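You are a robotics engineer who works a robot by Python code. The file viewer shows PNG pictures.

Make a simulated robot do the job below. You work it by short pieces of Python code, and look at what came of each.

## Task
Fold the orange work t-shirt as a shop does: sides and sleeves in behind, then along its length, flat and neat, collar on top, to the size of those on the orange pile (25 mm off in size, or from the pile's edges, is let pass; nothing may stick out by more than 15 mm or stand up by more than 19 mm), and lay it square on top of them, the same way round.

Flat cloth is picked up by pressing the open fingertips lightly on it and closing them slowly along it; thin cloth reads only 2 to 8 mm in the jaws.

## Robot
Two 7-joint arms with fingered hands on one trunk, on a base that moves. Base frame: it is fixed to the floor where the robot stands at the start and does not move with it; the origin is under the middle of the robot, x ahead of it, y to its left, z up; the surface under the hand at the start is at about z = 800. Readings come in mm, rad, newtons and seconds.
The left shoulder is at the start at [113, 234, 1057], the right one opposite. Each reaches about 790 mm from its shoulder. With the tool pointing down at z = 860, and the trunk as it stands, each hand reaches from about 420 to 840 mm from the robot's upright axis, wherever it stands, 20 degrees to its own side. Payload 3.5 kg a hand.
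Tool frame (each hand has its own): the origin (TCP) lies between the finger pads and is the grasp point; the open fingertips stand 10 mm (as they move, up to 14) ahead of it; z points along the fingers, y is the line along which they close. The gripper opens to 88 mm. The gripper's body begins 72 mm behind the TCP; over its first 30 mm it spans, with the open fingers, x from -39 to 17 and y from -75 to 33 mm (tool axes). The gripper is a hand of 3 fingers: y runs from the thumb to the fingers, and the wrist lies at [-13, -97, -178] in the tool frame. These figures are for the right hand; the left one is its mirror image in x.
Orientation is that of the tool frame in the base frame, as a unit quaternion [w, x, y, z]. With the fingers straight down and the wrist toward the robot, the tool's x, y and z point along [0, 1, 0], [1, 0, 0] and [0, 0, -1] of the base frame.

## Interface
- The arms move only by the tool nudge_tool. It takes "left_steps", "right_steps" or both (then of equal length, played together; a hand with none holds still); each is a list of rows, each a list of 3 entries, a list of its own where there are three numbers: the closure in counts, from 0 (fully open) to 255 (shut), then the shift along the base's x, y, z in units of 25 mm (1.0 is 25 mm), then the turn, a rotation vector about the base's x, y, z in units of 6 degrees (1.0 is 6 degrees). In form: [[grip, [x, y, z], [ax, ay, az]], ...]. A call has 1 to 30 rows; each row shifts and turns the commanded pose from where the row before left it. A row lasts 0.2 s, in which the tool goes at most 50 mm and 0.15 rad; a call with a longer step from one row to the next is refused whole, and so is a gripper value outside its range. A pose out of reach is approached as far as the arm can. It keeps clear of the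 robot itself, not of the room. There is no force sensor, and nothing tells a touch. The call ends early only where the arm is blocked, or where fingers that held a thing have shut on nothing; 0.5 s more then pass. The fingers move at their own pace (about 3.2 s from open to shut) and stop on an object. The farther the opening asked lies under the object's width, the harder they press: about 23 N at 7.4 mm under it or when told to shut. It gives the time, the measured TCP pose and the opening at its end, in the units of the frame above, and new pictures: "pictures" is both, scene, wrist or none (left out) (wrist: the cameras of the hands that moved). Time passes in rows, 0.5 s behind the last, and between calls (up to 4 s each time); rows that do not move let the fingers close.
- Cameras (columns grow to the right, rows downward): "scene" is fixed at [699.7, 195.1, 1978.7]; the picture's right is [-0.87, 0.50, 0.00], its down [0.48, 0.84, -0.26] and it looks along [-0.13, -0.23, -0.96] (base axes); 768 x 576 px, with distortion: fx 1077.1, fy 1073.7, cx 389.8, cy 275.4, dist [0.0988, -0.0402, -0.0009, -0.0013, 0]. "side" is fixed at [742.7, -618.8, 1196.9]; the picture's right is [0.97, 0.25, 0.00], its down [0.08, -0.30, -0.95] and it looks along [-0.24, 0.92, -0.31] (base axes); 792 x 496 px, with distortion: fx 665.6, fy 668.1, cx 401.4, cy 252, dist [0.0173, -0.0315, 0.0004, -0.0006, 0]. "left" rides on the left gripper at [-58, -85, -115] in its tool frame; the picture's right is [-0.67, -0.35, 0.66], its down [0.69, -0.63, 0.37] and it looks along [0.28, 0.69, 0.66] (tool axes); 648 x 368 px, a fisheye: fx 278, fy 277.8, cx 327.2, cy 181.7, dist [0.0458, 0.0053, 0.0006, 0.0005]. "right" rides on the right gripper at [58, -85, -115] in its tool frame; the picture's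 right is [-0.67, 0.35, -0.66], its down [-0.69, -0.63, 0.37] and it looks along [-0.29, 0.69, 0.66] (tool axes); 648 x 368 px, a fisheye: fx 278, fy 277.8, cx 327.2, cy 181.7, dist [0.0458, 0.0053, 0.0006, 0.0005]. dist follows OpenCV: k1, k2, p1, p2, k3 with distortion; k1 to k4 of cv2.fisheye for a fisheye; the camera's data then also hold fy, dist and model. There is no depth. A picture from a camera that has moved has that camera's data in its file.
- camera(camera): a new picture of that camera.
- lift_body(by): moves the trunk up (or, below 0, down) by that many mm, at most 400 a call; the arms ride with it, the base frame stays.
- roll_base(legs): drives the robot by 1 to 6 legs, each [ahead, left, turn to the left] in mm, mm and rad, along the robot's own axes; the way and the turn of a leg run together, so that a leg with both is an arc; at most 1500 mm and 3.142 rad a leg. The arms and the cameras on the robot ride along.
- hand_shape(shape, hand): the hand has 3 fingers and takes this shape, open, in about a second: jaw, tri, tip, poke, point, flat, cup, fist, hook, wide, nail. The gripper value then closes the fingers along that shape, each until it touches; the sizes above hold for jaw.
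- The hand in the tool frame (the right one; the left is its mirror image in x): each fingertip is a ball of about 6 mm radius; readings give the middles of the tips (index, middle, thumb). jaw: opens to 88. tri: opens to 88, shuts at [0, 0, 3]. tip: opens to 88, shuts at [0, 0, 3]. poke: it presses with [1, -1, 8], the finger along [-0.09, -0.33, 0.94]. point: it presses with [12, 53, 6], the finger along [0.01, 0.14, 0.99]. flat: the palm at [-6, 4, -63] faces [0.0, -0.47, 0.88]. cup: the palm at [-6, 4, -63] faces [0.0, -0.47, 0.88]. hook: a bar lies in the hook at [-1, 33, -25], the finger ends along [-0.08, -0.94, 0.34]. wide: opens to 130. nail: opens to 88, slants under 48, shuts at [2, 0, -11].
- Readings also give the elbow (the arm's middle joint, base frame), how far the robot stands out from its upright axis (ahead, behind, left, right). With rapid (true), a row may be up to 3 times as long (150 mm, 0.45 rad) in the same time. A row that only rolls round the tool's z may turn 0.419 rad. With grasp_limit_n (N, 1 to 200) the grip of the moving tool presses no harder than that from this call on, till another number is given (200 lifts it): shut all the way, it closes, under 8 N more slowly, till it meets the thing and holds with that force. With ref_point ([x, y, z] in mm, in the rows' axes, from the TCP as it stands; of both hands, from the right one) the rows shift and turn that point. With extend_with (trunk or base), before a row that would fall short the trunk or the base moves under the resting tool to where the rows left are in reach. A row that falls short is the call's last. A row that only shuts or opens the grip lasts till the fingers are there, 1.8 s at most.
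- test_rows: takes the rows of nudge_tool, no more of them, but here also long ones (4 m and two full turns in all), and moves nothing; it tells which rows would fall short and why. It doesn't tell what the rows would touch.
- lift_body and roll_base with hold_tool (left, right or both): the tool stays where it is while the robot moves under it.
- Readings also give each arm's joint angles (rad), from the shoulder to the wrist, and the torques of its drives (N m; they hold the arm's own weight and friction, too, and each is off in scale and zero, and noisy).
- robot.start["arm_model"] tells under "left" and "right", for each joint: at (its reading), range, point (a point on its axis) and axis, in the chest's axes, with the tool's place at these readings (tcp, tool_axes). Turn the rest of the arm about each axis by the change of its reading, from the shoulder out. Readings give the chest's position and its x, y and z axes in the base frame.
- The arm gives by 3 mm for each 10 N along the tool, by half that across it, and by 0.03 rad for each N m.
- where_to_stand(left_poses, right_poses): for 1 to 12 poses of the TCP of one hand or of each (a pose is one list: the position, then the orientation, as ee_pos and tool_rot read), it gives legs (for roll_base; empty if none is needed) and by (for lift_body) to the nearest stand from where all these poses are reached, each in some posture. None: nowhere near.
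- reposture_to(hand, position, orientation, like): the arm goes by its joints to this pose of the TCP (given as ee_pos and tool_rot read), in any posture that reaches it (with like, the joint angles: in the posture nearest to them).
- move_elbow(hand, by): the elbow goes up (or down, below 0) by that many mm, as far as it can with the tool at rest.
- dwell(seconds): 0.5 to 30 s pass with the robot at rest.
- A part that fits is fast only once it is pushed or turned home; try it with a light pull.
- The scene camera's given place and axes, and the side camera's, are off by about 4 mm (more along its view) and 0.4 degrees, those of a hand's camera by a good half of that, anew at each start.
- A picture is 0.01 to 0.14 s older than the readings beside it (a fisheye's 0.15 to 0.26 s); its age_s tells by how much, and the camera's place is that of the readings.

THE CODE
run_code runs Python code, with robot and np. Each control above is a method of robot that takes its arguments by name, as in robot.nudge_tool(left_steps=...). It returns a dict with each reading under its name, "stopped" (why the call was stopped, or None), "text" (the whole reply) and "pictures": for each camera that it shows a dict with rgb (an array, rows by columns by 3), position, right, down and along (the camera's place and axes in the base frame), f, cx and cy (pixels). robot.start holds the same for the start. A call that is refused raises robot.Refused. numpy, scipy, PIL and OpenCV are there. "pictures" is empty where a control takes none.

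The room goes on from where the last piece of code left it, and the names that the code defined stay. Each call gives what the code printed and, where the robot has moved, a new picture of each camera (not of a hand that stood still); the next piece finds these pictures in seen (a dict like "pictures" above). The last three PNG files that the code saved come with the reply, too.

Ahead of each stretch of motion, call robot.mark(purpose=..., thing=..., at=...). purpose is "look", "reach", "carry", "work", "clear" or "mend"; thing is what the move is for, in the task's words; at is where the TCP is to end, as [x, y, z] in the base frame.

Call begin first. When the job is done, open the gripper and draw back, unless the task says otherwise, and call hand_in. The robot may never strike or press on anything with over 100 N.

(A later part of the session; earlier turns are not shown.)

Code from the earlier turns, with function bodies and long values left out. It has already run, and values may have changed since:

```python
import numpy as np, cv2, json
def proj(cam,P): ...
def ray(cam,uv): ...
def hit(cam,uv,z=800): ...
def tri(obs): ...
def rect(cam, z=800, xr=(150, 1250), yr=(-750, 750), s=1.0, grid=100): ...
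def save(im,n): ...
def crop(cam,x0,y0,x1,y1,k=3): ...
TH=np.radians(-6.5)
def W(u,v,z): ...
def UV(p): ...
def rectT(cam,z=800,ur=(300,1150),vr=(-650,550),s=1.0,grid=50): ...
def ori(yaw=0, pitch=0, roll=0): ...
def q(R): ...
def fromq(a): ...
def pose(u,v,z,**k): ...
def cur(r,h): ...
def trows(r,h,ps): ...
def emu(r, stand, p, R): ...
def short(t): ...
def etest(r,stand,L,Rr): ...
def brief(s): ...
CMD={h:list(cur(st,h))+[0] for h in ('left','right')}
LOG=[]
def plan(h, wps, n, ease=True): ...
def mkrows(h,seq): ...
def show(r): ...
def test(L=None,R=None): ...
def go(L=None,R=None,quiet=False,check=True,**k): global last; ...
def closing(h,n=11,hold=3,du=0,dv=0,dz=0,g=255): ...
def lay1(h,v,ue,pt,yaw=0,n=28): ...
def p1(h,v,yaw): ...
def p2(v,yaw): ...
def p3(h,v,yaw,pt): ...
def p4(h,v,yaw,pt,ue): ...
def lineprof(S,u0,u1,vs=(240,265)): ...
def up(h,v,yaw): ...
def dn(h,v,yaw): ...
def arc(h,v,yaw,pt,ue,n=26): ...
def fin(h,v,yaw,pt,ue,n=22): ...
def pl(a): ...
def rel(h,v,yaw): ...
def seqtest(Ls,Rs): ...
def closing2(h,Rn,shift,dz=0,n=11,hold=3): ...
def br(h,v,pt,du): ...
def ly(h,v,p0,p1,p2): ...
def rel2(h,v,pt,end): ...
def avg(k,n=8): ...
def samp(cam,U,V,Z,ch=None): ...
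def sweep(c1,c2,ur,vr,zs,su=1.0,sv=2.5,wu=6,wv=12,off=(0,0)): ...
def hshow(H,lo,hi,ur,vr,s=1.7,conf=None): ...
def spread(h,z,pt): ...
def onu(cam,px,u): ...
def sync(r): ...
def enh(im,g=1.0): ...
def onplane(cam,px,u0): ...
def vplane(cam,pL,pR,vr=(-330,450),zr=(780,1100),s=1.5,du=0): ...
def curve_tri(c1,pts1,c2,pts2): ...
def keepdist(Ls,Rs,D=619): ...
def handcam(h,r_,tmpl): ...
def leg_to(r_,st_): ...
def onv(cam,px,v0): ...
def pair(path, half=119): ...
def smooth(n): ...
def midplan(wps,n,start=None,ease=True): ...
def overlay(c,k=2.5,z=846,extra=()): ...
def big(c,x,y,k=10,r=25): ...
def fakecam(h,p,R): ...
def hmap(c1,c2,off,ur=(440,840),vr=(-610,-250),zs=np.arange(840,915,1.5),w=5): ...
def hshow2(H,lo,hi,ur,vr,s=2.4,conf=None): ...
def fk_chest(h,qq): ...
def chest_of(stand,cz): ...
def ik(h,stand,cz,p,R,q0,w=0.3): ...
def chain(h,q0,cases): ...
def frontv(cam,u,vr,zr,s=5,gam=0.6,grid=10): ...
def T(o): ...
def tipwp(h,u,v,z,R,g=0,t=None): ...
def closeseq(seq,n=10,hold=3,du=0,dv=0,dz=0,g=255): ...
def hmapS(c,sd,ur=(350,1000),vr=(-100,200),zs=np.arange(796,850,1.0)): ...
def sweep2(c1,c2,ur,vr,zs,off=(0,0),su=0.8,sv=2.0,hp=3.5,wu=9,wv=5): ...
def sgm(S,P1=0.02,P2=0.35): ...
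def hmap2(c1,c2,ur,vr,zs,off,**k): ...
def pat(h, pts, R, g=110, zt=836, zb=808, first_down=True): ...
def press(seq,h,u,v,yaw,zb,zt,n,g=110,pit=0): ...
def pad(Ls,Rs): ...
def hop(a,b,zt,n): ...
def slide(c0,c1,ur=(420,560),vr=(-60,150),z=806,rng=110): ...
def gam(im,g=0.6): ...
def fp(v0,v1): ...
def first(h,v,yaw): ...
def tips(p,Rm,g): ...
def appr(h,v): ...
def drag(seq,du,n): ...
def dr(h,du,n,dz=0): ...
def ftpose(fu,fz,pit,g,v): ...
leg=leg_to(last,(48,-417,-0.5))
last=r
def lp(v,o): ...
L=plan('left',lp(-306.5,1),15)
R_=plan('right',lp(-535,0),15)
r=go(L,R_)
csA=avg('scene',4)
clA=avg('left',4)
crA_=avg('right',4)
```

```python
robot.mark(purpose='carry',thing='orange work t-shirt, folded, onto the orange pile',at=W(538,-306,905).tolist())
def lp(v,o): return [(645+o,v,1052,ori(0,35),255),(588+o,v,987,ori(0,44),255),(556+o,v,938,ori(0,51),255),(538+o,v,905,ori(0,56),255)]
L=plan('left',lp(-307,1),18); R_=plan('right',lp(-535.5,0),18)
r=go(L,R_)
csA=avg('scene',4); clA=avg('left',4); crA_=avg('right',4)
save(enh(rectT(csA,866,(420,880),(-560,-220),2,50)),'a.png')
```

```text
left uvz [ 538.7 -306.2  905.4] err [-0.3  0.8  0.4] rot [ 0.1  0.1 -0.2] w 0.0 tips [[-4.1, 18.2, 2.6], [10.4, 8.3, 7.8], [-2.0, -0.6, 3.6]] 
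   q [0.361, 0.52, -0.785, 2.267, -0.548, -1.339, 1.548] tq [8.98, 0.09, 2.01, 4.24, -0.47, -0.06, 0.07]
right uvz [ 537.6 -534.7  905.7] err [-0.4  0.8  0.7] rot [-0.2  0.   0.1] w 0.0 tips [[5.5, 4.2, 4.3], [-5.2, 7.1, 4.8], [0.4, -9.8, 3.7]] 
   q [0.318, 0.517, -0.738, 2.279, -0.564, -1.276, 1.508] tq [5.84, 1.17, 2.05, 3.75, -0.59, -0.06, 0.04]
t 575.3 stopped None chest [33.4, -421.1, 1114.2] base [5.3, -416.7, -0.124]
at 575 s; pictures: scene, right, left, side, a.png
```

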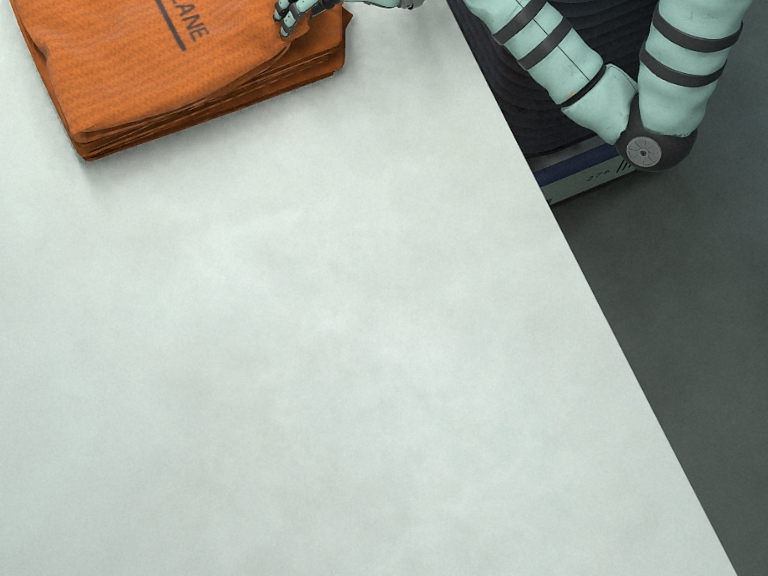

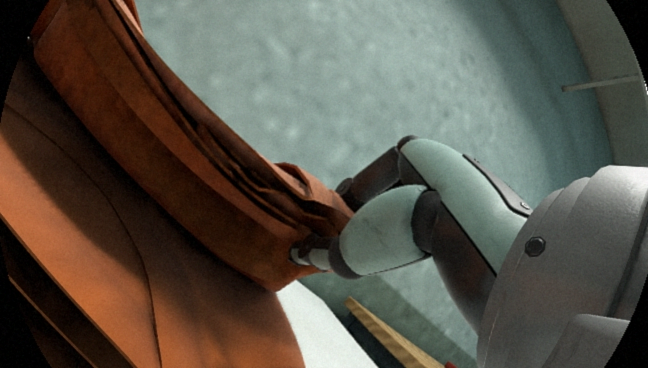

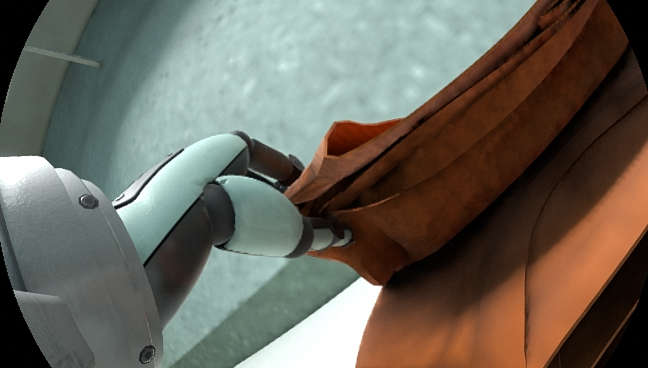

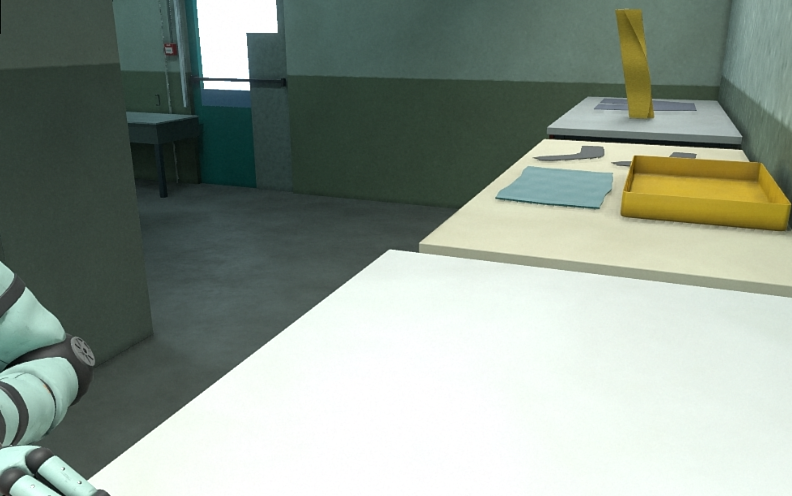

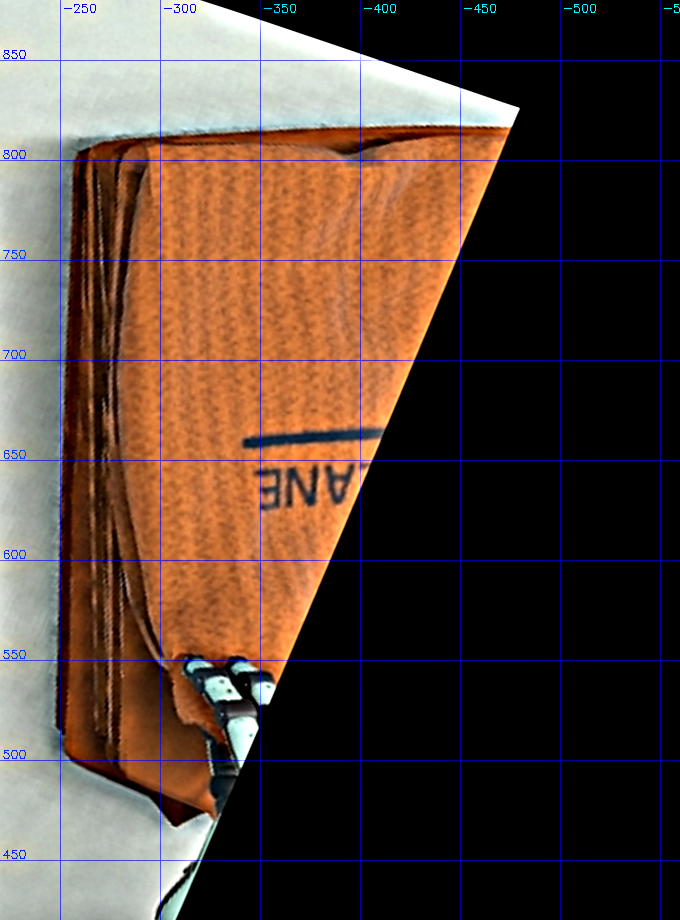

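```python
robot.mark(purpose='carry',thing='orange work t-shirt, folded, onto the orange pile',at=W(524,-305.5,867).tolist())
L=plan('left',[(529,-306.3,884,ori(0,58),255),(524,-306,867,ori(0,58),255)],6); R_=plan('right',[(529,-535,884,ori(0,58),255),(524,-534.5,867,ori(0,58),255)],6)
r=go(L,R_)
csA=avg('scene',4); clA=avg('left',4); crA_=avg('right',4)
save(enh(rectT(csA,866,(420,880),(-560,-220),2,50)),'a.png')
save(np.vstack([frontv(clA,490,(-570,-270),(815,915),4),frontv(crA_,490,(-570,-270),(815,915),4)]),'c.png')
```

```text
left uvz [ 522.8 -305.   868.4] err [-1.2  1.   1.4] rot [ 0.1 -0.1 -0.3] w 0.0 tips [[-4.1, 18.2, 2.6], [10.4, 8.3, 7.8], [-2.0, -0.6, 3.6]] 
   q [0.293, 0.545, -0.86, 2.187, -0.759, -1.288, 1.714] tq [6.93, 0.8, 1.32, 3.67, 0.13, -0.01, 0.09]
right uvz [ 522.4 -534.3  871. ] err [-1.6  0.2  4. ] rot [-0.1 -0.5 -0. ] w 0.0 tips [[5.7, 5.6, 4.0], [-5.2, 7.1, 4.8], [0.4, -9.8, 3.7]] 
   q [0.25, 0.534, -0.81, 2.199, -0.789, -1.22, 1.679] tq [1.73, 2.76, 0.51, 0.22, 0.94, 0.08, -0.12]
t 577.0 stopped None chest [31.8, -420.7, 1114.0] base [5.3, -416.7, -0.124]
at 577 s; pictures: scene, right, left, side, a.png, c.png
```

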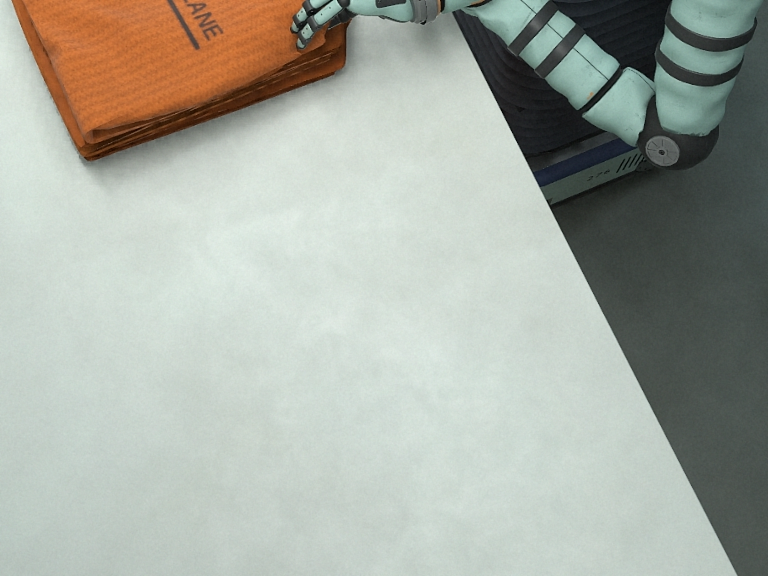

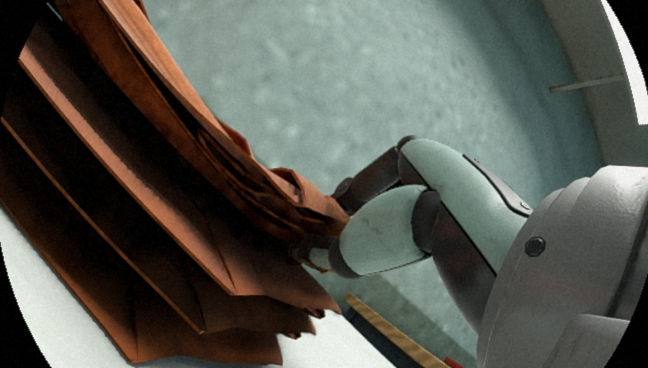

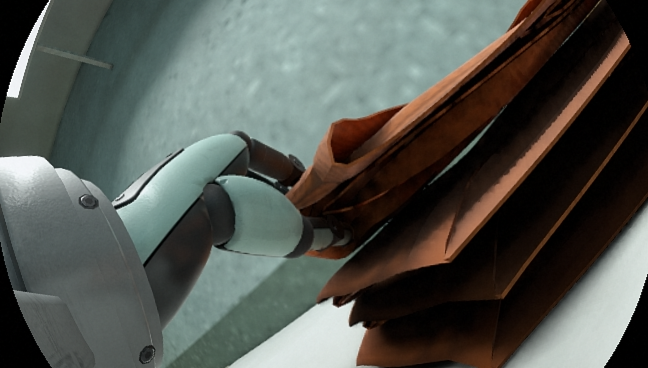

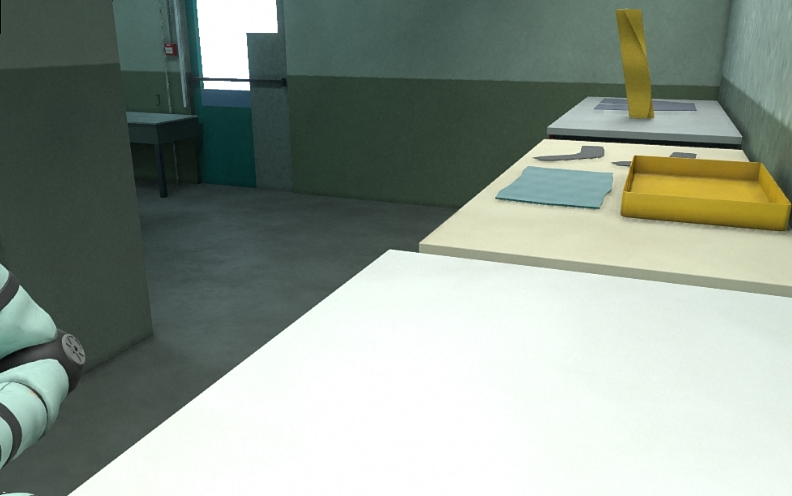

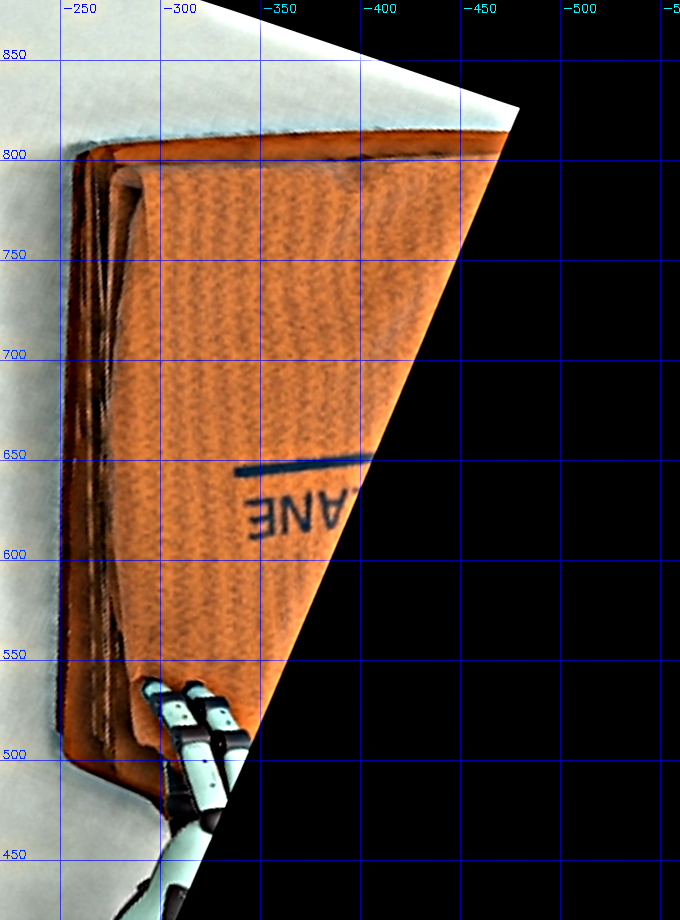

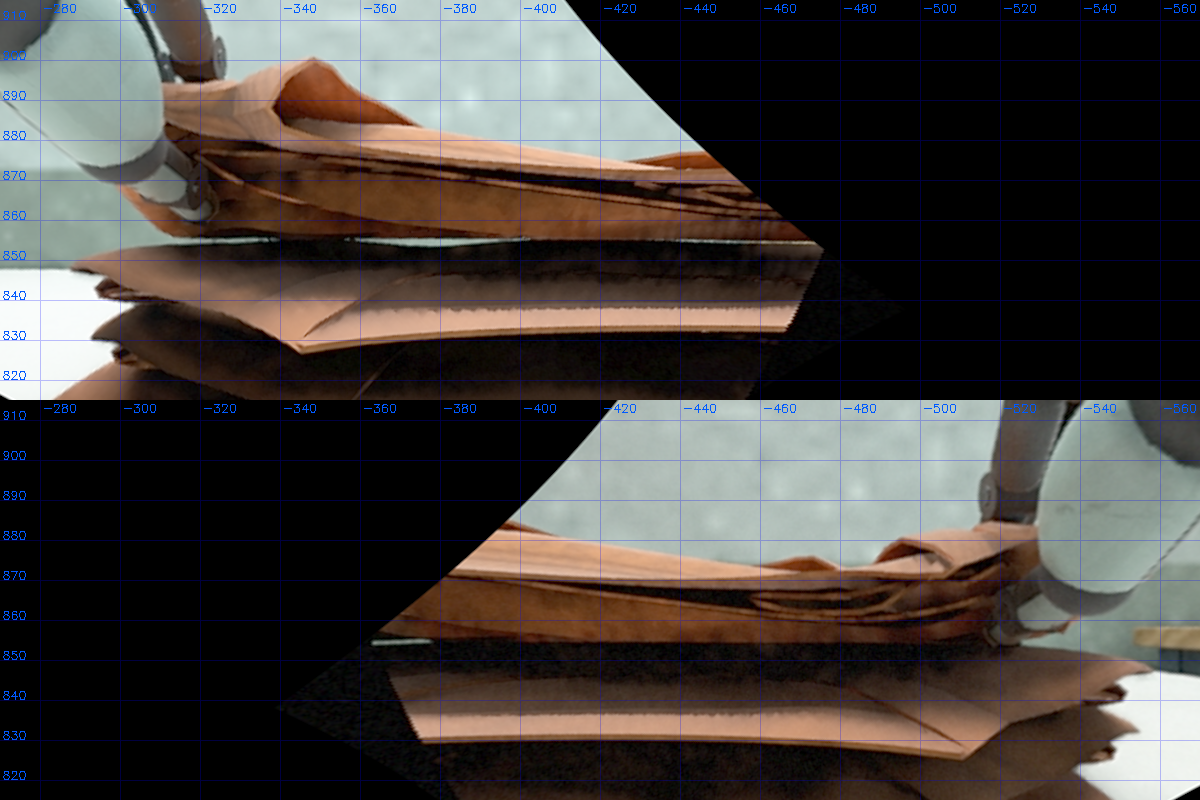

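```python
robot.mark(purpose='clear',thing='orange work t-shirt, folded, on the orange pile',at=W(470,-304,892).tolist())
L=plan('left',[(527,-306,873,ori(0,58),228,0.14),(537,-306,890,ori(0,58),135,0.55),(505,-305,889.5,ori(0,57),125,0.8),(470,-303,892,ori(0,55),120,1)],15,ease=False)
R_=plan('right',[(524,-534.5,874,ori(0,58),228,0.14),(533,-534.5,889,ori(0,58),135,0.55),(503,-535.5,889.5,ori(0,57),125,0.8),(470,-537,892,ori(0,55),120,1)],15,ease=False)
r=go(L,R_)
csB=avg('scene',4); clB=avg('left',4); crB=avg('right',4)
save(enh(rectT(csB,866,(420,880),(-560,-220),2,50)),'a.png')
save(np.vstack([frontv(clB,490,(-570,-270),(815,915),4),frontv(crB,490,(-570,-270),(815,915),4)]),'c.png')
```

```text
left uvz [ 469.5 -302.3  892. ] err [-0.5  0.7  0. ] rot [ 0.1 -0.1  0.2] w 45.8 tips [[-4.6, 29.0, 2.9], [9.0, 29.6, 3.2], [1.6, -29.3, 2.1]] 
   q [0.199, 0.552, -0.908, 2.4, -0.702, -1.41, 1.592] tq [6.04, 0.1, 1.52, 4.2, -0.43, 0.01, 0.11]
right uvz [ 469.6 -536.5  892.8] err [-0.4  0.5  0.8] rot [-0.1 -0.2  0. ] w 45.3 tips [[5.2, 28.9, 2.9], [-10.2, 28.9, 3.4], [0.0, -29.7, 1.4]] 
   q [0.141, 0.543, -0.846, 2.412, -0.723, -1.314, 1.539] tq [4.07, 1.11, 1.91, 4.02, -0.46, 0.09, 0.05]
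t 580.5 stopped None chest [32.4, -420.9, 1114.2] base [5.3, -416.7, -0.124]
at 580 s; pictures: scene, right, left, side, a.png, c.png
```

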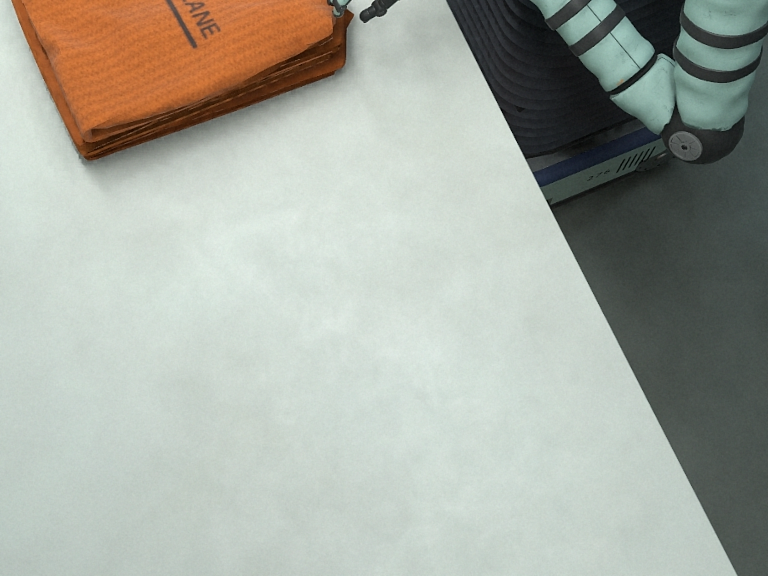

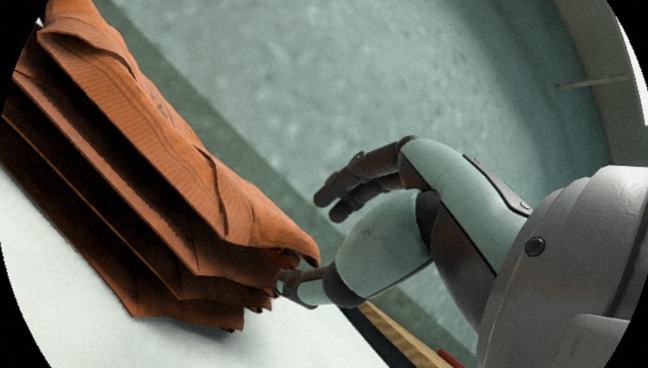

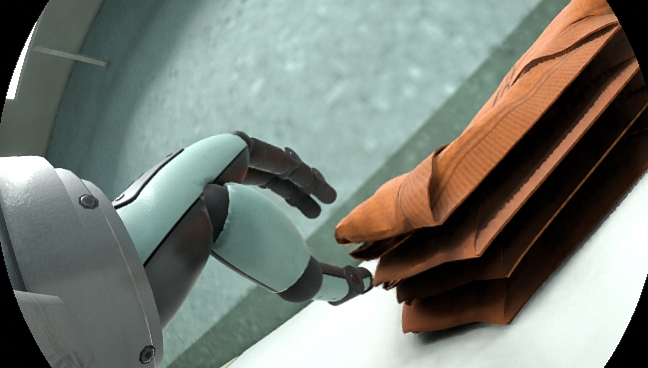

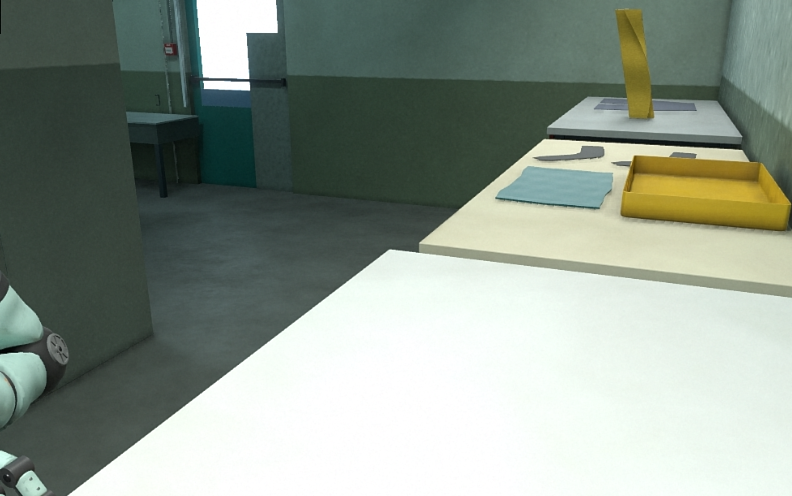

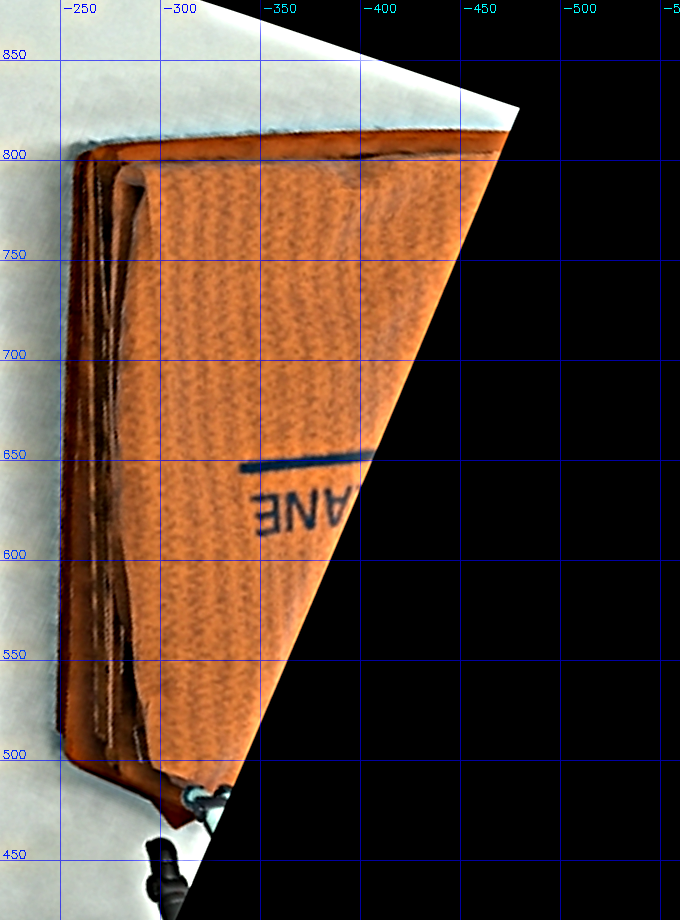

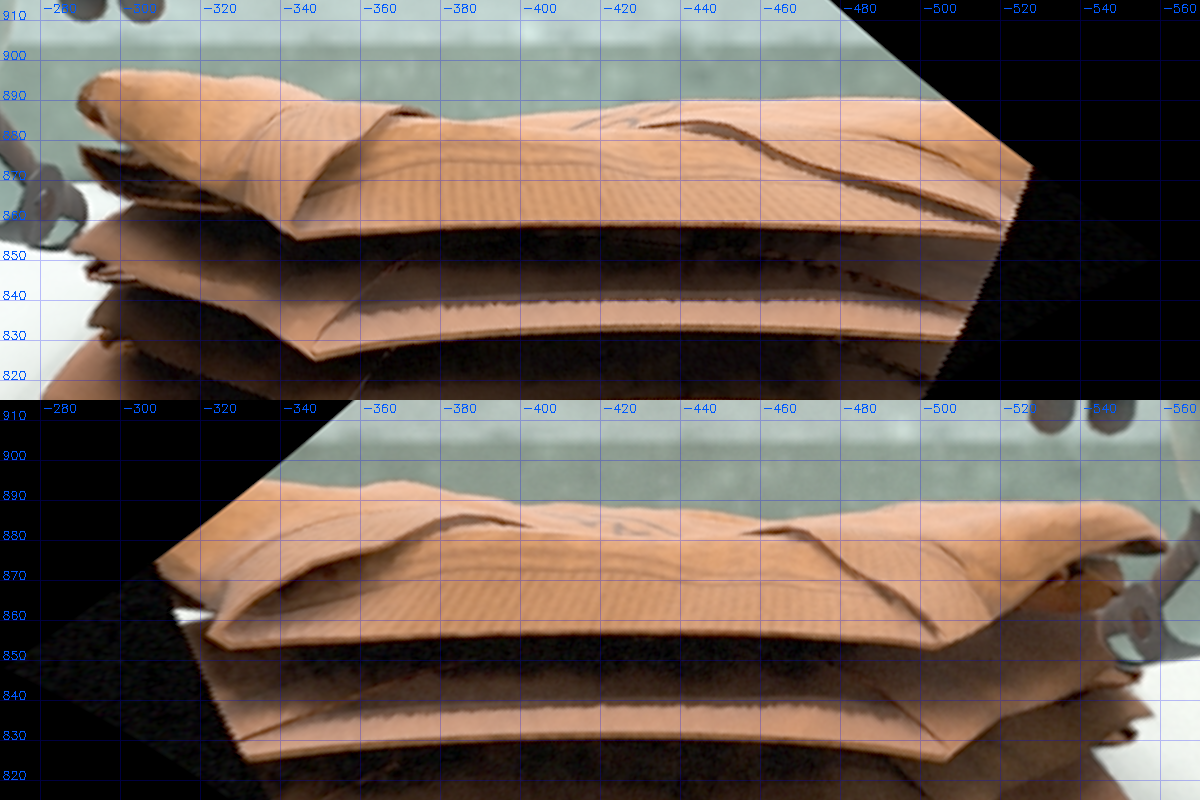

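```python
def lk(sg,v0): return [(482,v0+10*sg,925,ori(-2*sg,46),110,0.2),(515,-420+142*sg,995,ori(-9*sg,17),85,0.62),(545,-420+150*sg,1035,ori(-14*sg,-10),62,1)]
L=plan('left',lk(1,-303),14); R_=plan('right',lk(-1,-537),14)
t=test(L,R_); print(brief(t))
for a in L[:6]: print(UV(a[0]).round(0),round(a[2]),tips(*a))
if 'every row is in reach' in t:
    robot.mark(purpose='look',thing='orange work t-shirt on the orange pile: edges and heights',at=L[-1][0].tolist())
    r=go(L,R_,check=False)
    clC=avg('left',10); crC=avg('right',10); csC=avg('scene',6)
    save(np.hstack([rectT(clC,872,(420,860),(-600,-240),2,50),rectT(crC,872,(420,860),(-600,-240),2,50)]),'a.png')
```

```text
L rows 4, 5, 6, 7, 8, 9, 10, 11, 12, 13, 14 [row 4: joint 4 at its end (1 is at the should] 14.0 ; R rows 3, 4, 5, 6, 7, 8, 9, 10, 11, 12, 13, 14 [row 3: joint 4 at its end (1 is at the should] 5.0
[ 472. -302.  897.] 119 [array([ 491., -302.,  919.]), array([ 455., -301.,  871.])]
[ 475. -298.  906.] 116 [array([ 496., -299.,  927.]), array([ 457., -298.,  881.])]
[ 480. -295.  919.] 112 [array([ 503., -295.,  940.]), array([ 460., -294.,  895.])]
[ 485. -291.  933.] 107 [array([ 511., -292.,  953.]), array([ 463., -290.,  910.])]
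[ 492. -288.  948.] 102 [array([ 519., -290.,  965.]), array([ 467., -286.,  927.])]
[ 498. -284.  963.] 97 [array([ 528., -287.,  978.]), array([ 471., -282.,  944.])]
at 580 s; pictures: scene, side
```

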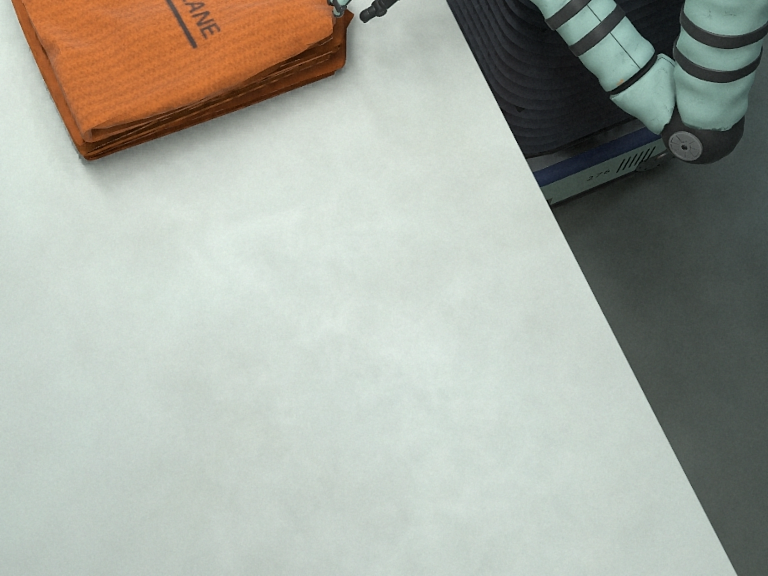

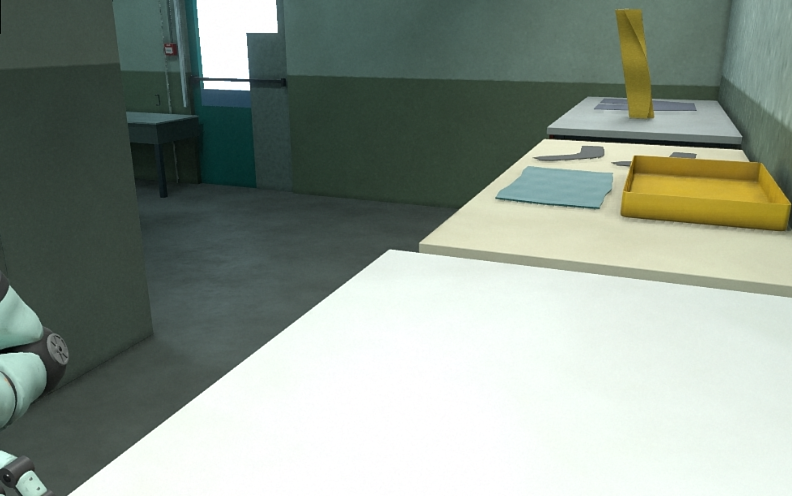

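```python
def lk(sg,v0): return [(492,v0+4*sg,924,ori(0,55),120,0.16),(552,v0+12*sg,952,ori(-3*sg,42),100,0.38),(575,-420+140*sg,1000,ori(-9*sg,14),80,0.7),(556,-420+150*sg,1035,ori(-14*sg,-12),62,1)]
L=plan('left',lk(1,-303),16); R_=plan('right',lk(-1,-537),16)
t=test(L,R_); print(brief(t))
for a in L[:6]: print(UV(a[0]).round(0),round(a[2]),tips(*a))
if 'every row is in reach' in t:
    robot.mark(purpose='look',thing='orange work t-shirt on the orange pile: edges and heights',at=L[-1][0].tolist())
    r=go(L,R_,check=False)
    clC=avg('left',10); crC=avg('right',10); csC=avg('scene',6)
    save(np.hstack([rectT(clC,872,(420,860),(-600,-240),2,50),rectT(crC,872,(420,860),(-600,-240),2,50)]),'a.png')
```

```text
every row is in reach | 
[ 472. -303.  897.] 120 [array([ 491., -303.,  919.]), array([ 457., -303.,  872.])]
[ 477. -301.  907.] 120 [array([ 497., -301.,  929.]), array([ 462., -301.,  881.])]
[ 488. -300.  920.] 120 [array([ 507., -300.,  942.]), array([ 472., -300.,  894.])]
[ 504. -297.  931.] 116 [array([ 524., -298.,  953.]), array([ 486., -297.,  906.])]
[ 527. -295.  940.] 109 [array([ 550., -295.,  961.]), array([ 508., -294.,  915.])]
[ 548. -292.  949.] 102 [array([ 573., -293.,  969.]), array([ 525., -291.,  925.])]
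left uvz [ 555.6 -269.5 1035.1] err [-0.4  0.5  0.1] rot [-0.2  0.1  0. ] w 65.1 tips [[-4.7, 38.9, 2.6], [9.5, 39.1, 3.2], [0.0, -40.4, 2.1]] 
   q [1.262, 0.773, -0.421, 1.932, 2.178, -2.618, 1.873] tq [17.69, 2.36, 3.31, 1.15, -0.2, -0.01, 0.03]
right uvz [ 555.6 -569.8 1035.7] err [-0.4  0.2  0.7] rot [ 0.2 -0.1  0.1] w 65.1 tips [[4.6, 37.9, 2.6], [-8.5, 39.0, 3.5], [-0.2, -39.9, 2.2]] 
   q [1.25, 0.785, -0.403, 1.932, 2.178, -2.615, 1.843] tq [13.06, 4.24, 4.88, -0.03, -0.32, -0.01, 0.02]
t 584.2 stopped None chest [35.4, -421.4, 1113.9] base [5.3, -416.7, -0.124]
at 584 s; pictures: scene, right, left, side, a.png
```

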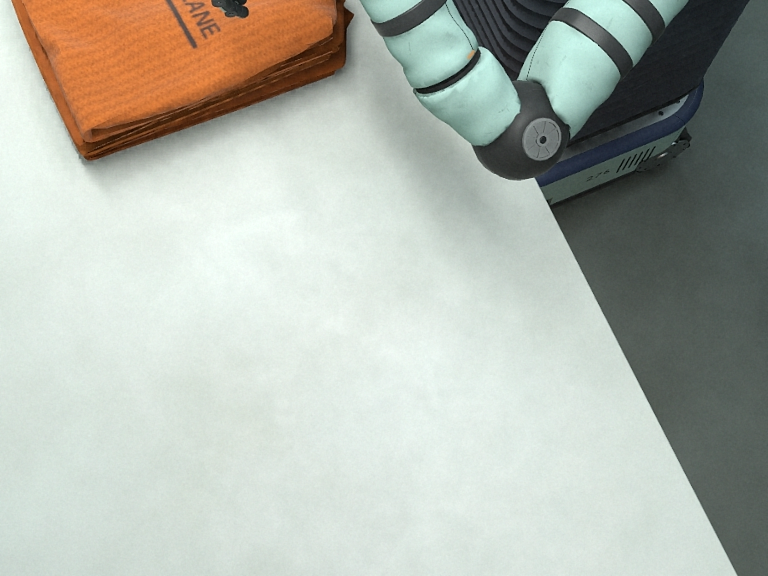

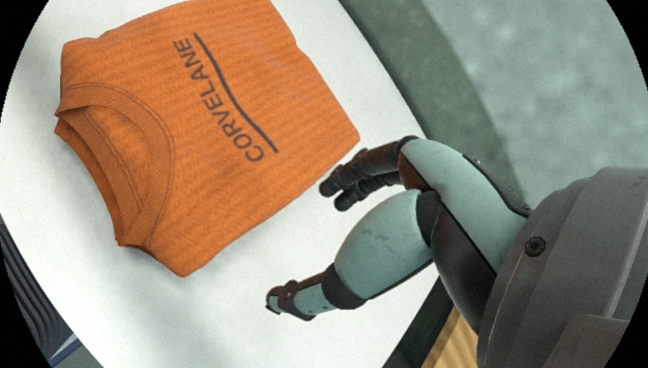

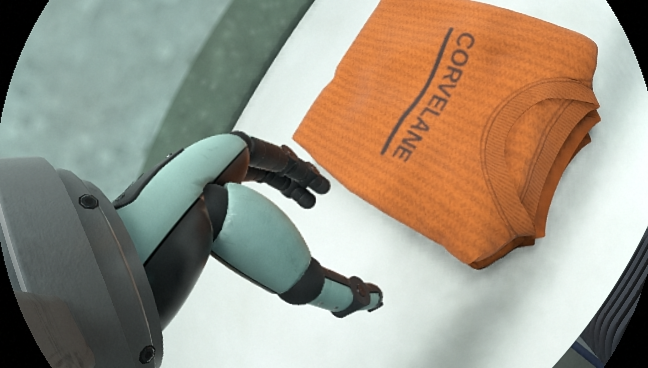

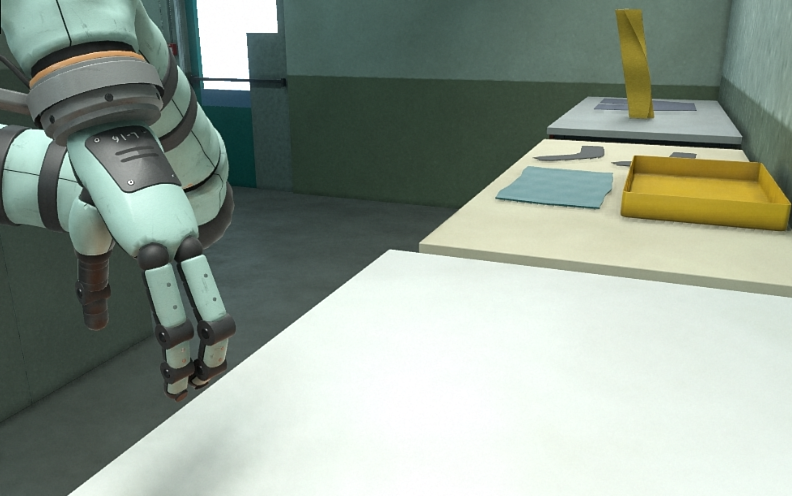

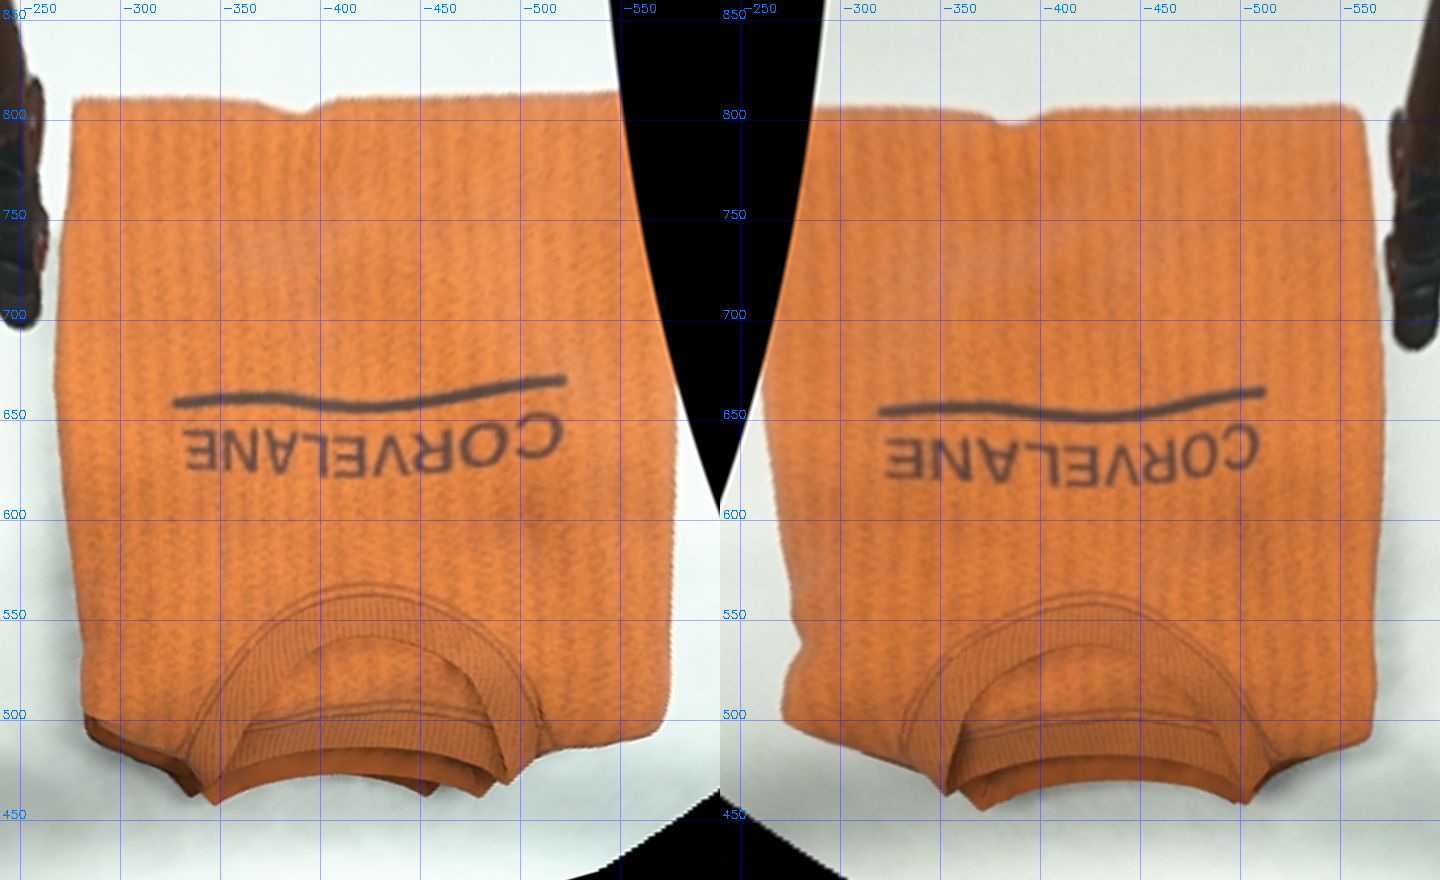

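```python
print(UV(np.array(clC['position'])),UV(np.array(crC['position'])))
ur=(440,840); vr=(-610,-250)
HC,SC=hmap(clC,crC,(-7,0))
save(hshow2(HC,855,900,ur,vr,2.4,conf=SC<0.45),'a.png')
```

```text
[ 484.72512586 -311.02688365 1165.        ] [ 483.28755018 -528.08490211 1166.1       ]
at 584 s; pictures: a.png
```

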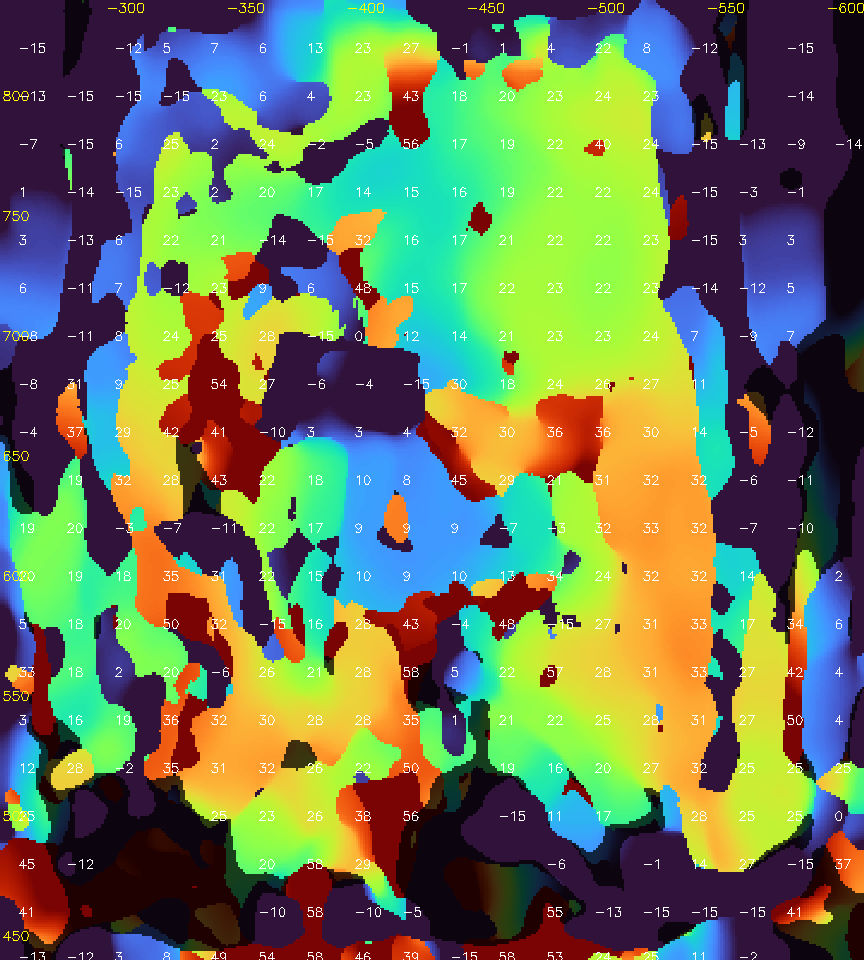

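```python
zs=np.arange(850,905,1.0)
for ou in (-8,-7,-6,-5,-4,-3):
    S=sweep2(clC,crC,(500,780),(-540,-300),zs,off=(ou,0))
    m=S.max(0); print(ou,m.mean().round(3),[m[a:a+70].mean().round(2) for a in (0,70,140,210)],[m[:,a:a+80].mean().round(2) for a in (0,80,160)])
```

```text
-8 0.352 [np.float32(0.35), np.float32(0.4), np.float32(0.33), np.float32(0.34)] [np.float32(0.29), np.float32(0.38), np.float32(0.39)]
-7 0.433 [np.float32(0.47), np.float32(0.52), np.float32(0.37), np.float32(0.37)] [np.float32(0.32), np.float32(0.46), np.float32(0.52)]
-6 0.634 [np.float32(0.72), np.float32(0.75), np.float32(0.57), np.float32(0.5)] [np.float32(0.45), np.float32(0.68), np.float32(0.77)]
-5 0.793 [np.float32(0.78), np.float32(0.86), np.float32(0.81), np.float32(0.72)] [np.float32(0.74), np.float32(0.86), np.float32(0.79)]
-4 0.7 [np.float32(0.56), np.float32(0.72), np.float32(0.73), np.float32(0.78)] [np.float32(0.82), np.float32(0.73), np.float32(0.54)]
-3 0.481 [np.float32(0.35), np.float32(0.54), np.float32(0.46), np.float32(0.57)] [np.float32(0.56), np.float32(0.49), np.float32(0.4)]
at 584 s; pictures: none, as the robot has not moved
```

```python
zs=np.arange(845,910,1.0)
HC,SC=hmap2(clC,crC,ur,vr,zs,(-4.8,0),wu=6,wv=4)
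save(hshow2(HC,855,900,ur,vr,2.4,conf=SC<0.35),'a.png')
```

```text
at 584 s; pictures: a.png
```

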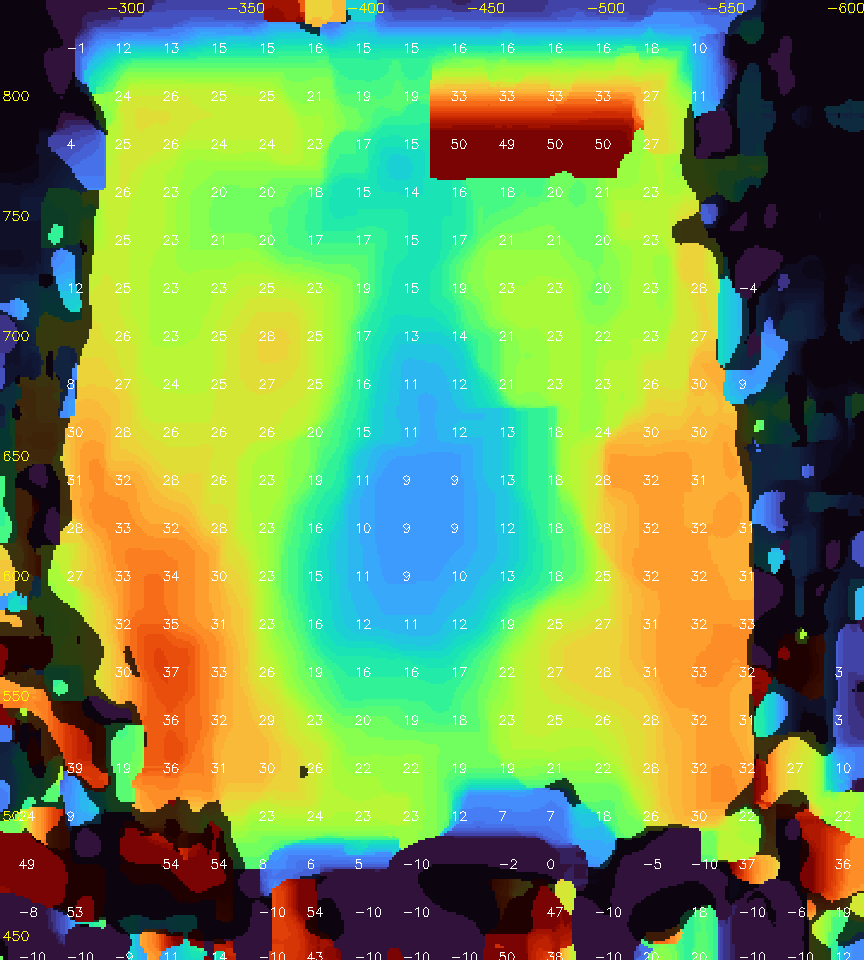

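```python
csC=avg('scene',16)
save(cv2.resize(enh(gam(csC['rgb'][0:180,40:370],0.8)),None,fx=4.4,fy=4.4,interpolation=cv2.INTER_CUBIC),'a.png')
def edges(cam,z,side,us):
    im=rectT(cam,z,(440,840),(-610,-230),2,0).astype(float); sat=(im[...,0]-im[...,2])
    out=[]
    for u in us:
        row_=sat[int((840-u)*2)-2:int((840-u)*2)+3].mean(0); vs=-230-np.arange(len(row_))/2
        i0=np.argmin(abs(vs+420)); th=55
        idx=np.arange(i0,-1,-1) if side>0 else np.arange(i0,len(row_))
        k=[j for j in range(len(idx)-6) if (row_[idx[j:j+6]]<th).all() and abs(vs[idx[j]]+420)>115]
        out.append(vs[idx[k[0]]] if k else np.nan)
    return np.array(out)
us=np.arange(500,801,20)
eL=edges(clC,878,1,us); eR=edges(crC,878,-1,us)
for a in zip(us,eL,eR,eL-eR): print(*a)
```

```text
500 -283.0 -565.5 282.5
520 -280.5 -567.5 287.0
540 -281.0 -566.5 285.5
560 -278.5 -566.5 288.0
580 -276.0 -568.0 292.0
600 -273.0 -569.5 296.5
620 -271.0 -570.5 299.5
640 -269.5 -571.0 301.5
660 -267.5 -571.5 304.0
680 -268.0 -571.0 303.0
700 -269.0 -569.0 300.0
720 -270.0 -567.5 297.5
740 -271.5 -567.0 295.5
760 -274.5 -565.5 291.0
780 -275.5 -563.0 287.5
800 -276.5 -554.5 278.0
at 584 s; pictures: a.png
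```

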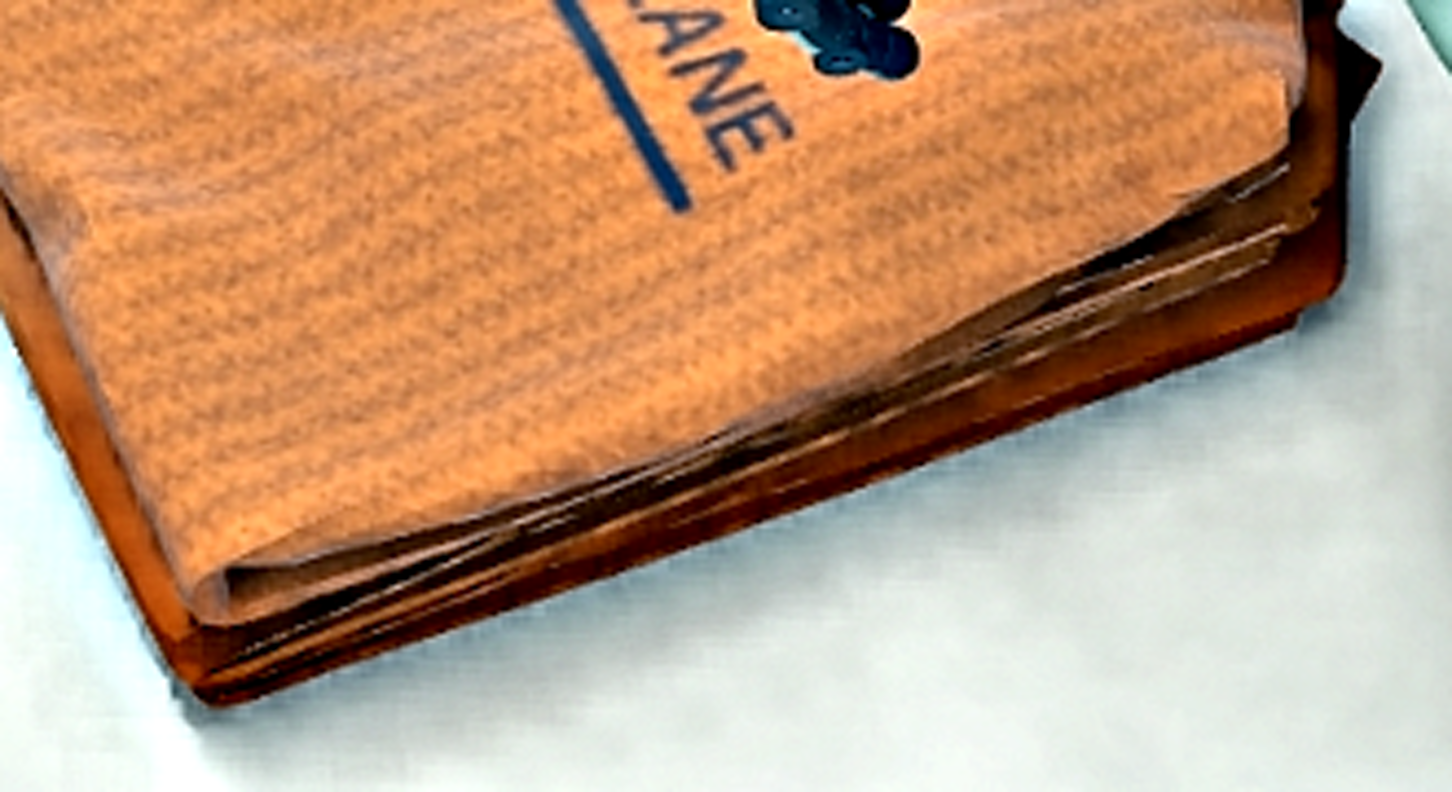

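```python
GP=25
def sq(sg):
    vo=-420+sg*166; vi=-420+sg*141; Rm=ori(3*sg,0)
    a=plan('left' if sg>0 else 'right',[(640,-420+sg*166,950,ori(-2*sg,-3),35),(668,vo,900,Rm,GP),(668,vo,877,Rm,GP)],11)
    return a+[(W(668,vo+(vi-vo)*f,877),Rm,GP) for f in smooth(8)]
L=sq(1); R_=sq(-1)
t=test(L,R_); print(brief(t))
if 'every row is in reach' in t:
    robot.mark(purpose='mend',thing='orange work t-shirt, push the spread sides in',at=L[-1][0].tolist())
    r=go(L,R_,check=False)
    csD=avg('scene',8); save(cv2.resize(enh(gam(csD['rgb'][0:180,40:370],0.8)),None,fx=4,fy=4,interpolation=cv2.INTER_CUBIC),'a.png')
```

```text
every row is in reach | 
left uvz [ 667.9 -278.1  876.8] err [-0.1  0.9 -0.2] rot [ 0.   0.2 -0.3] w 77.7 tips [[-5.0, 43.9, 2.6], [8.9, 44.9, 3.1], [0.9, -45.2, 2.0]] 
   q [0.976, 0.482, -0.457, 1.635, 1.009, -1.944, 1.368] tq [19.17, 1.51, 2.71, 3.04, -0.12, 0.13, 0.09]
right uvz [ 668.1 -560.9  877.9] err [0.1 0.1 0.9] rot [-0.  -0.2  0.3] w 78.2 tips [[4.6, 45.9, 3.3], [-9.0, 45.2, 2.9], [0.7, -46.4, 2.2]] 
   q [0.97, 0.496, -0.449, 1.639, 1.012, -1.932, 1.349] tq [14.11, 3.28, 3.54, 2.14, -0.26, 0.2, 0.05]
t 588.1 stopped None chest [35.3, -421.4, 1114.2] base [5.3, -416.7, -0.124]
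at 588 s; pictures: scene, right, left, side, a.png
```

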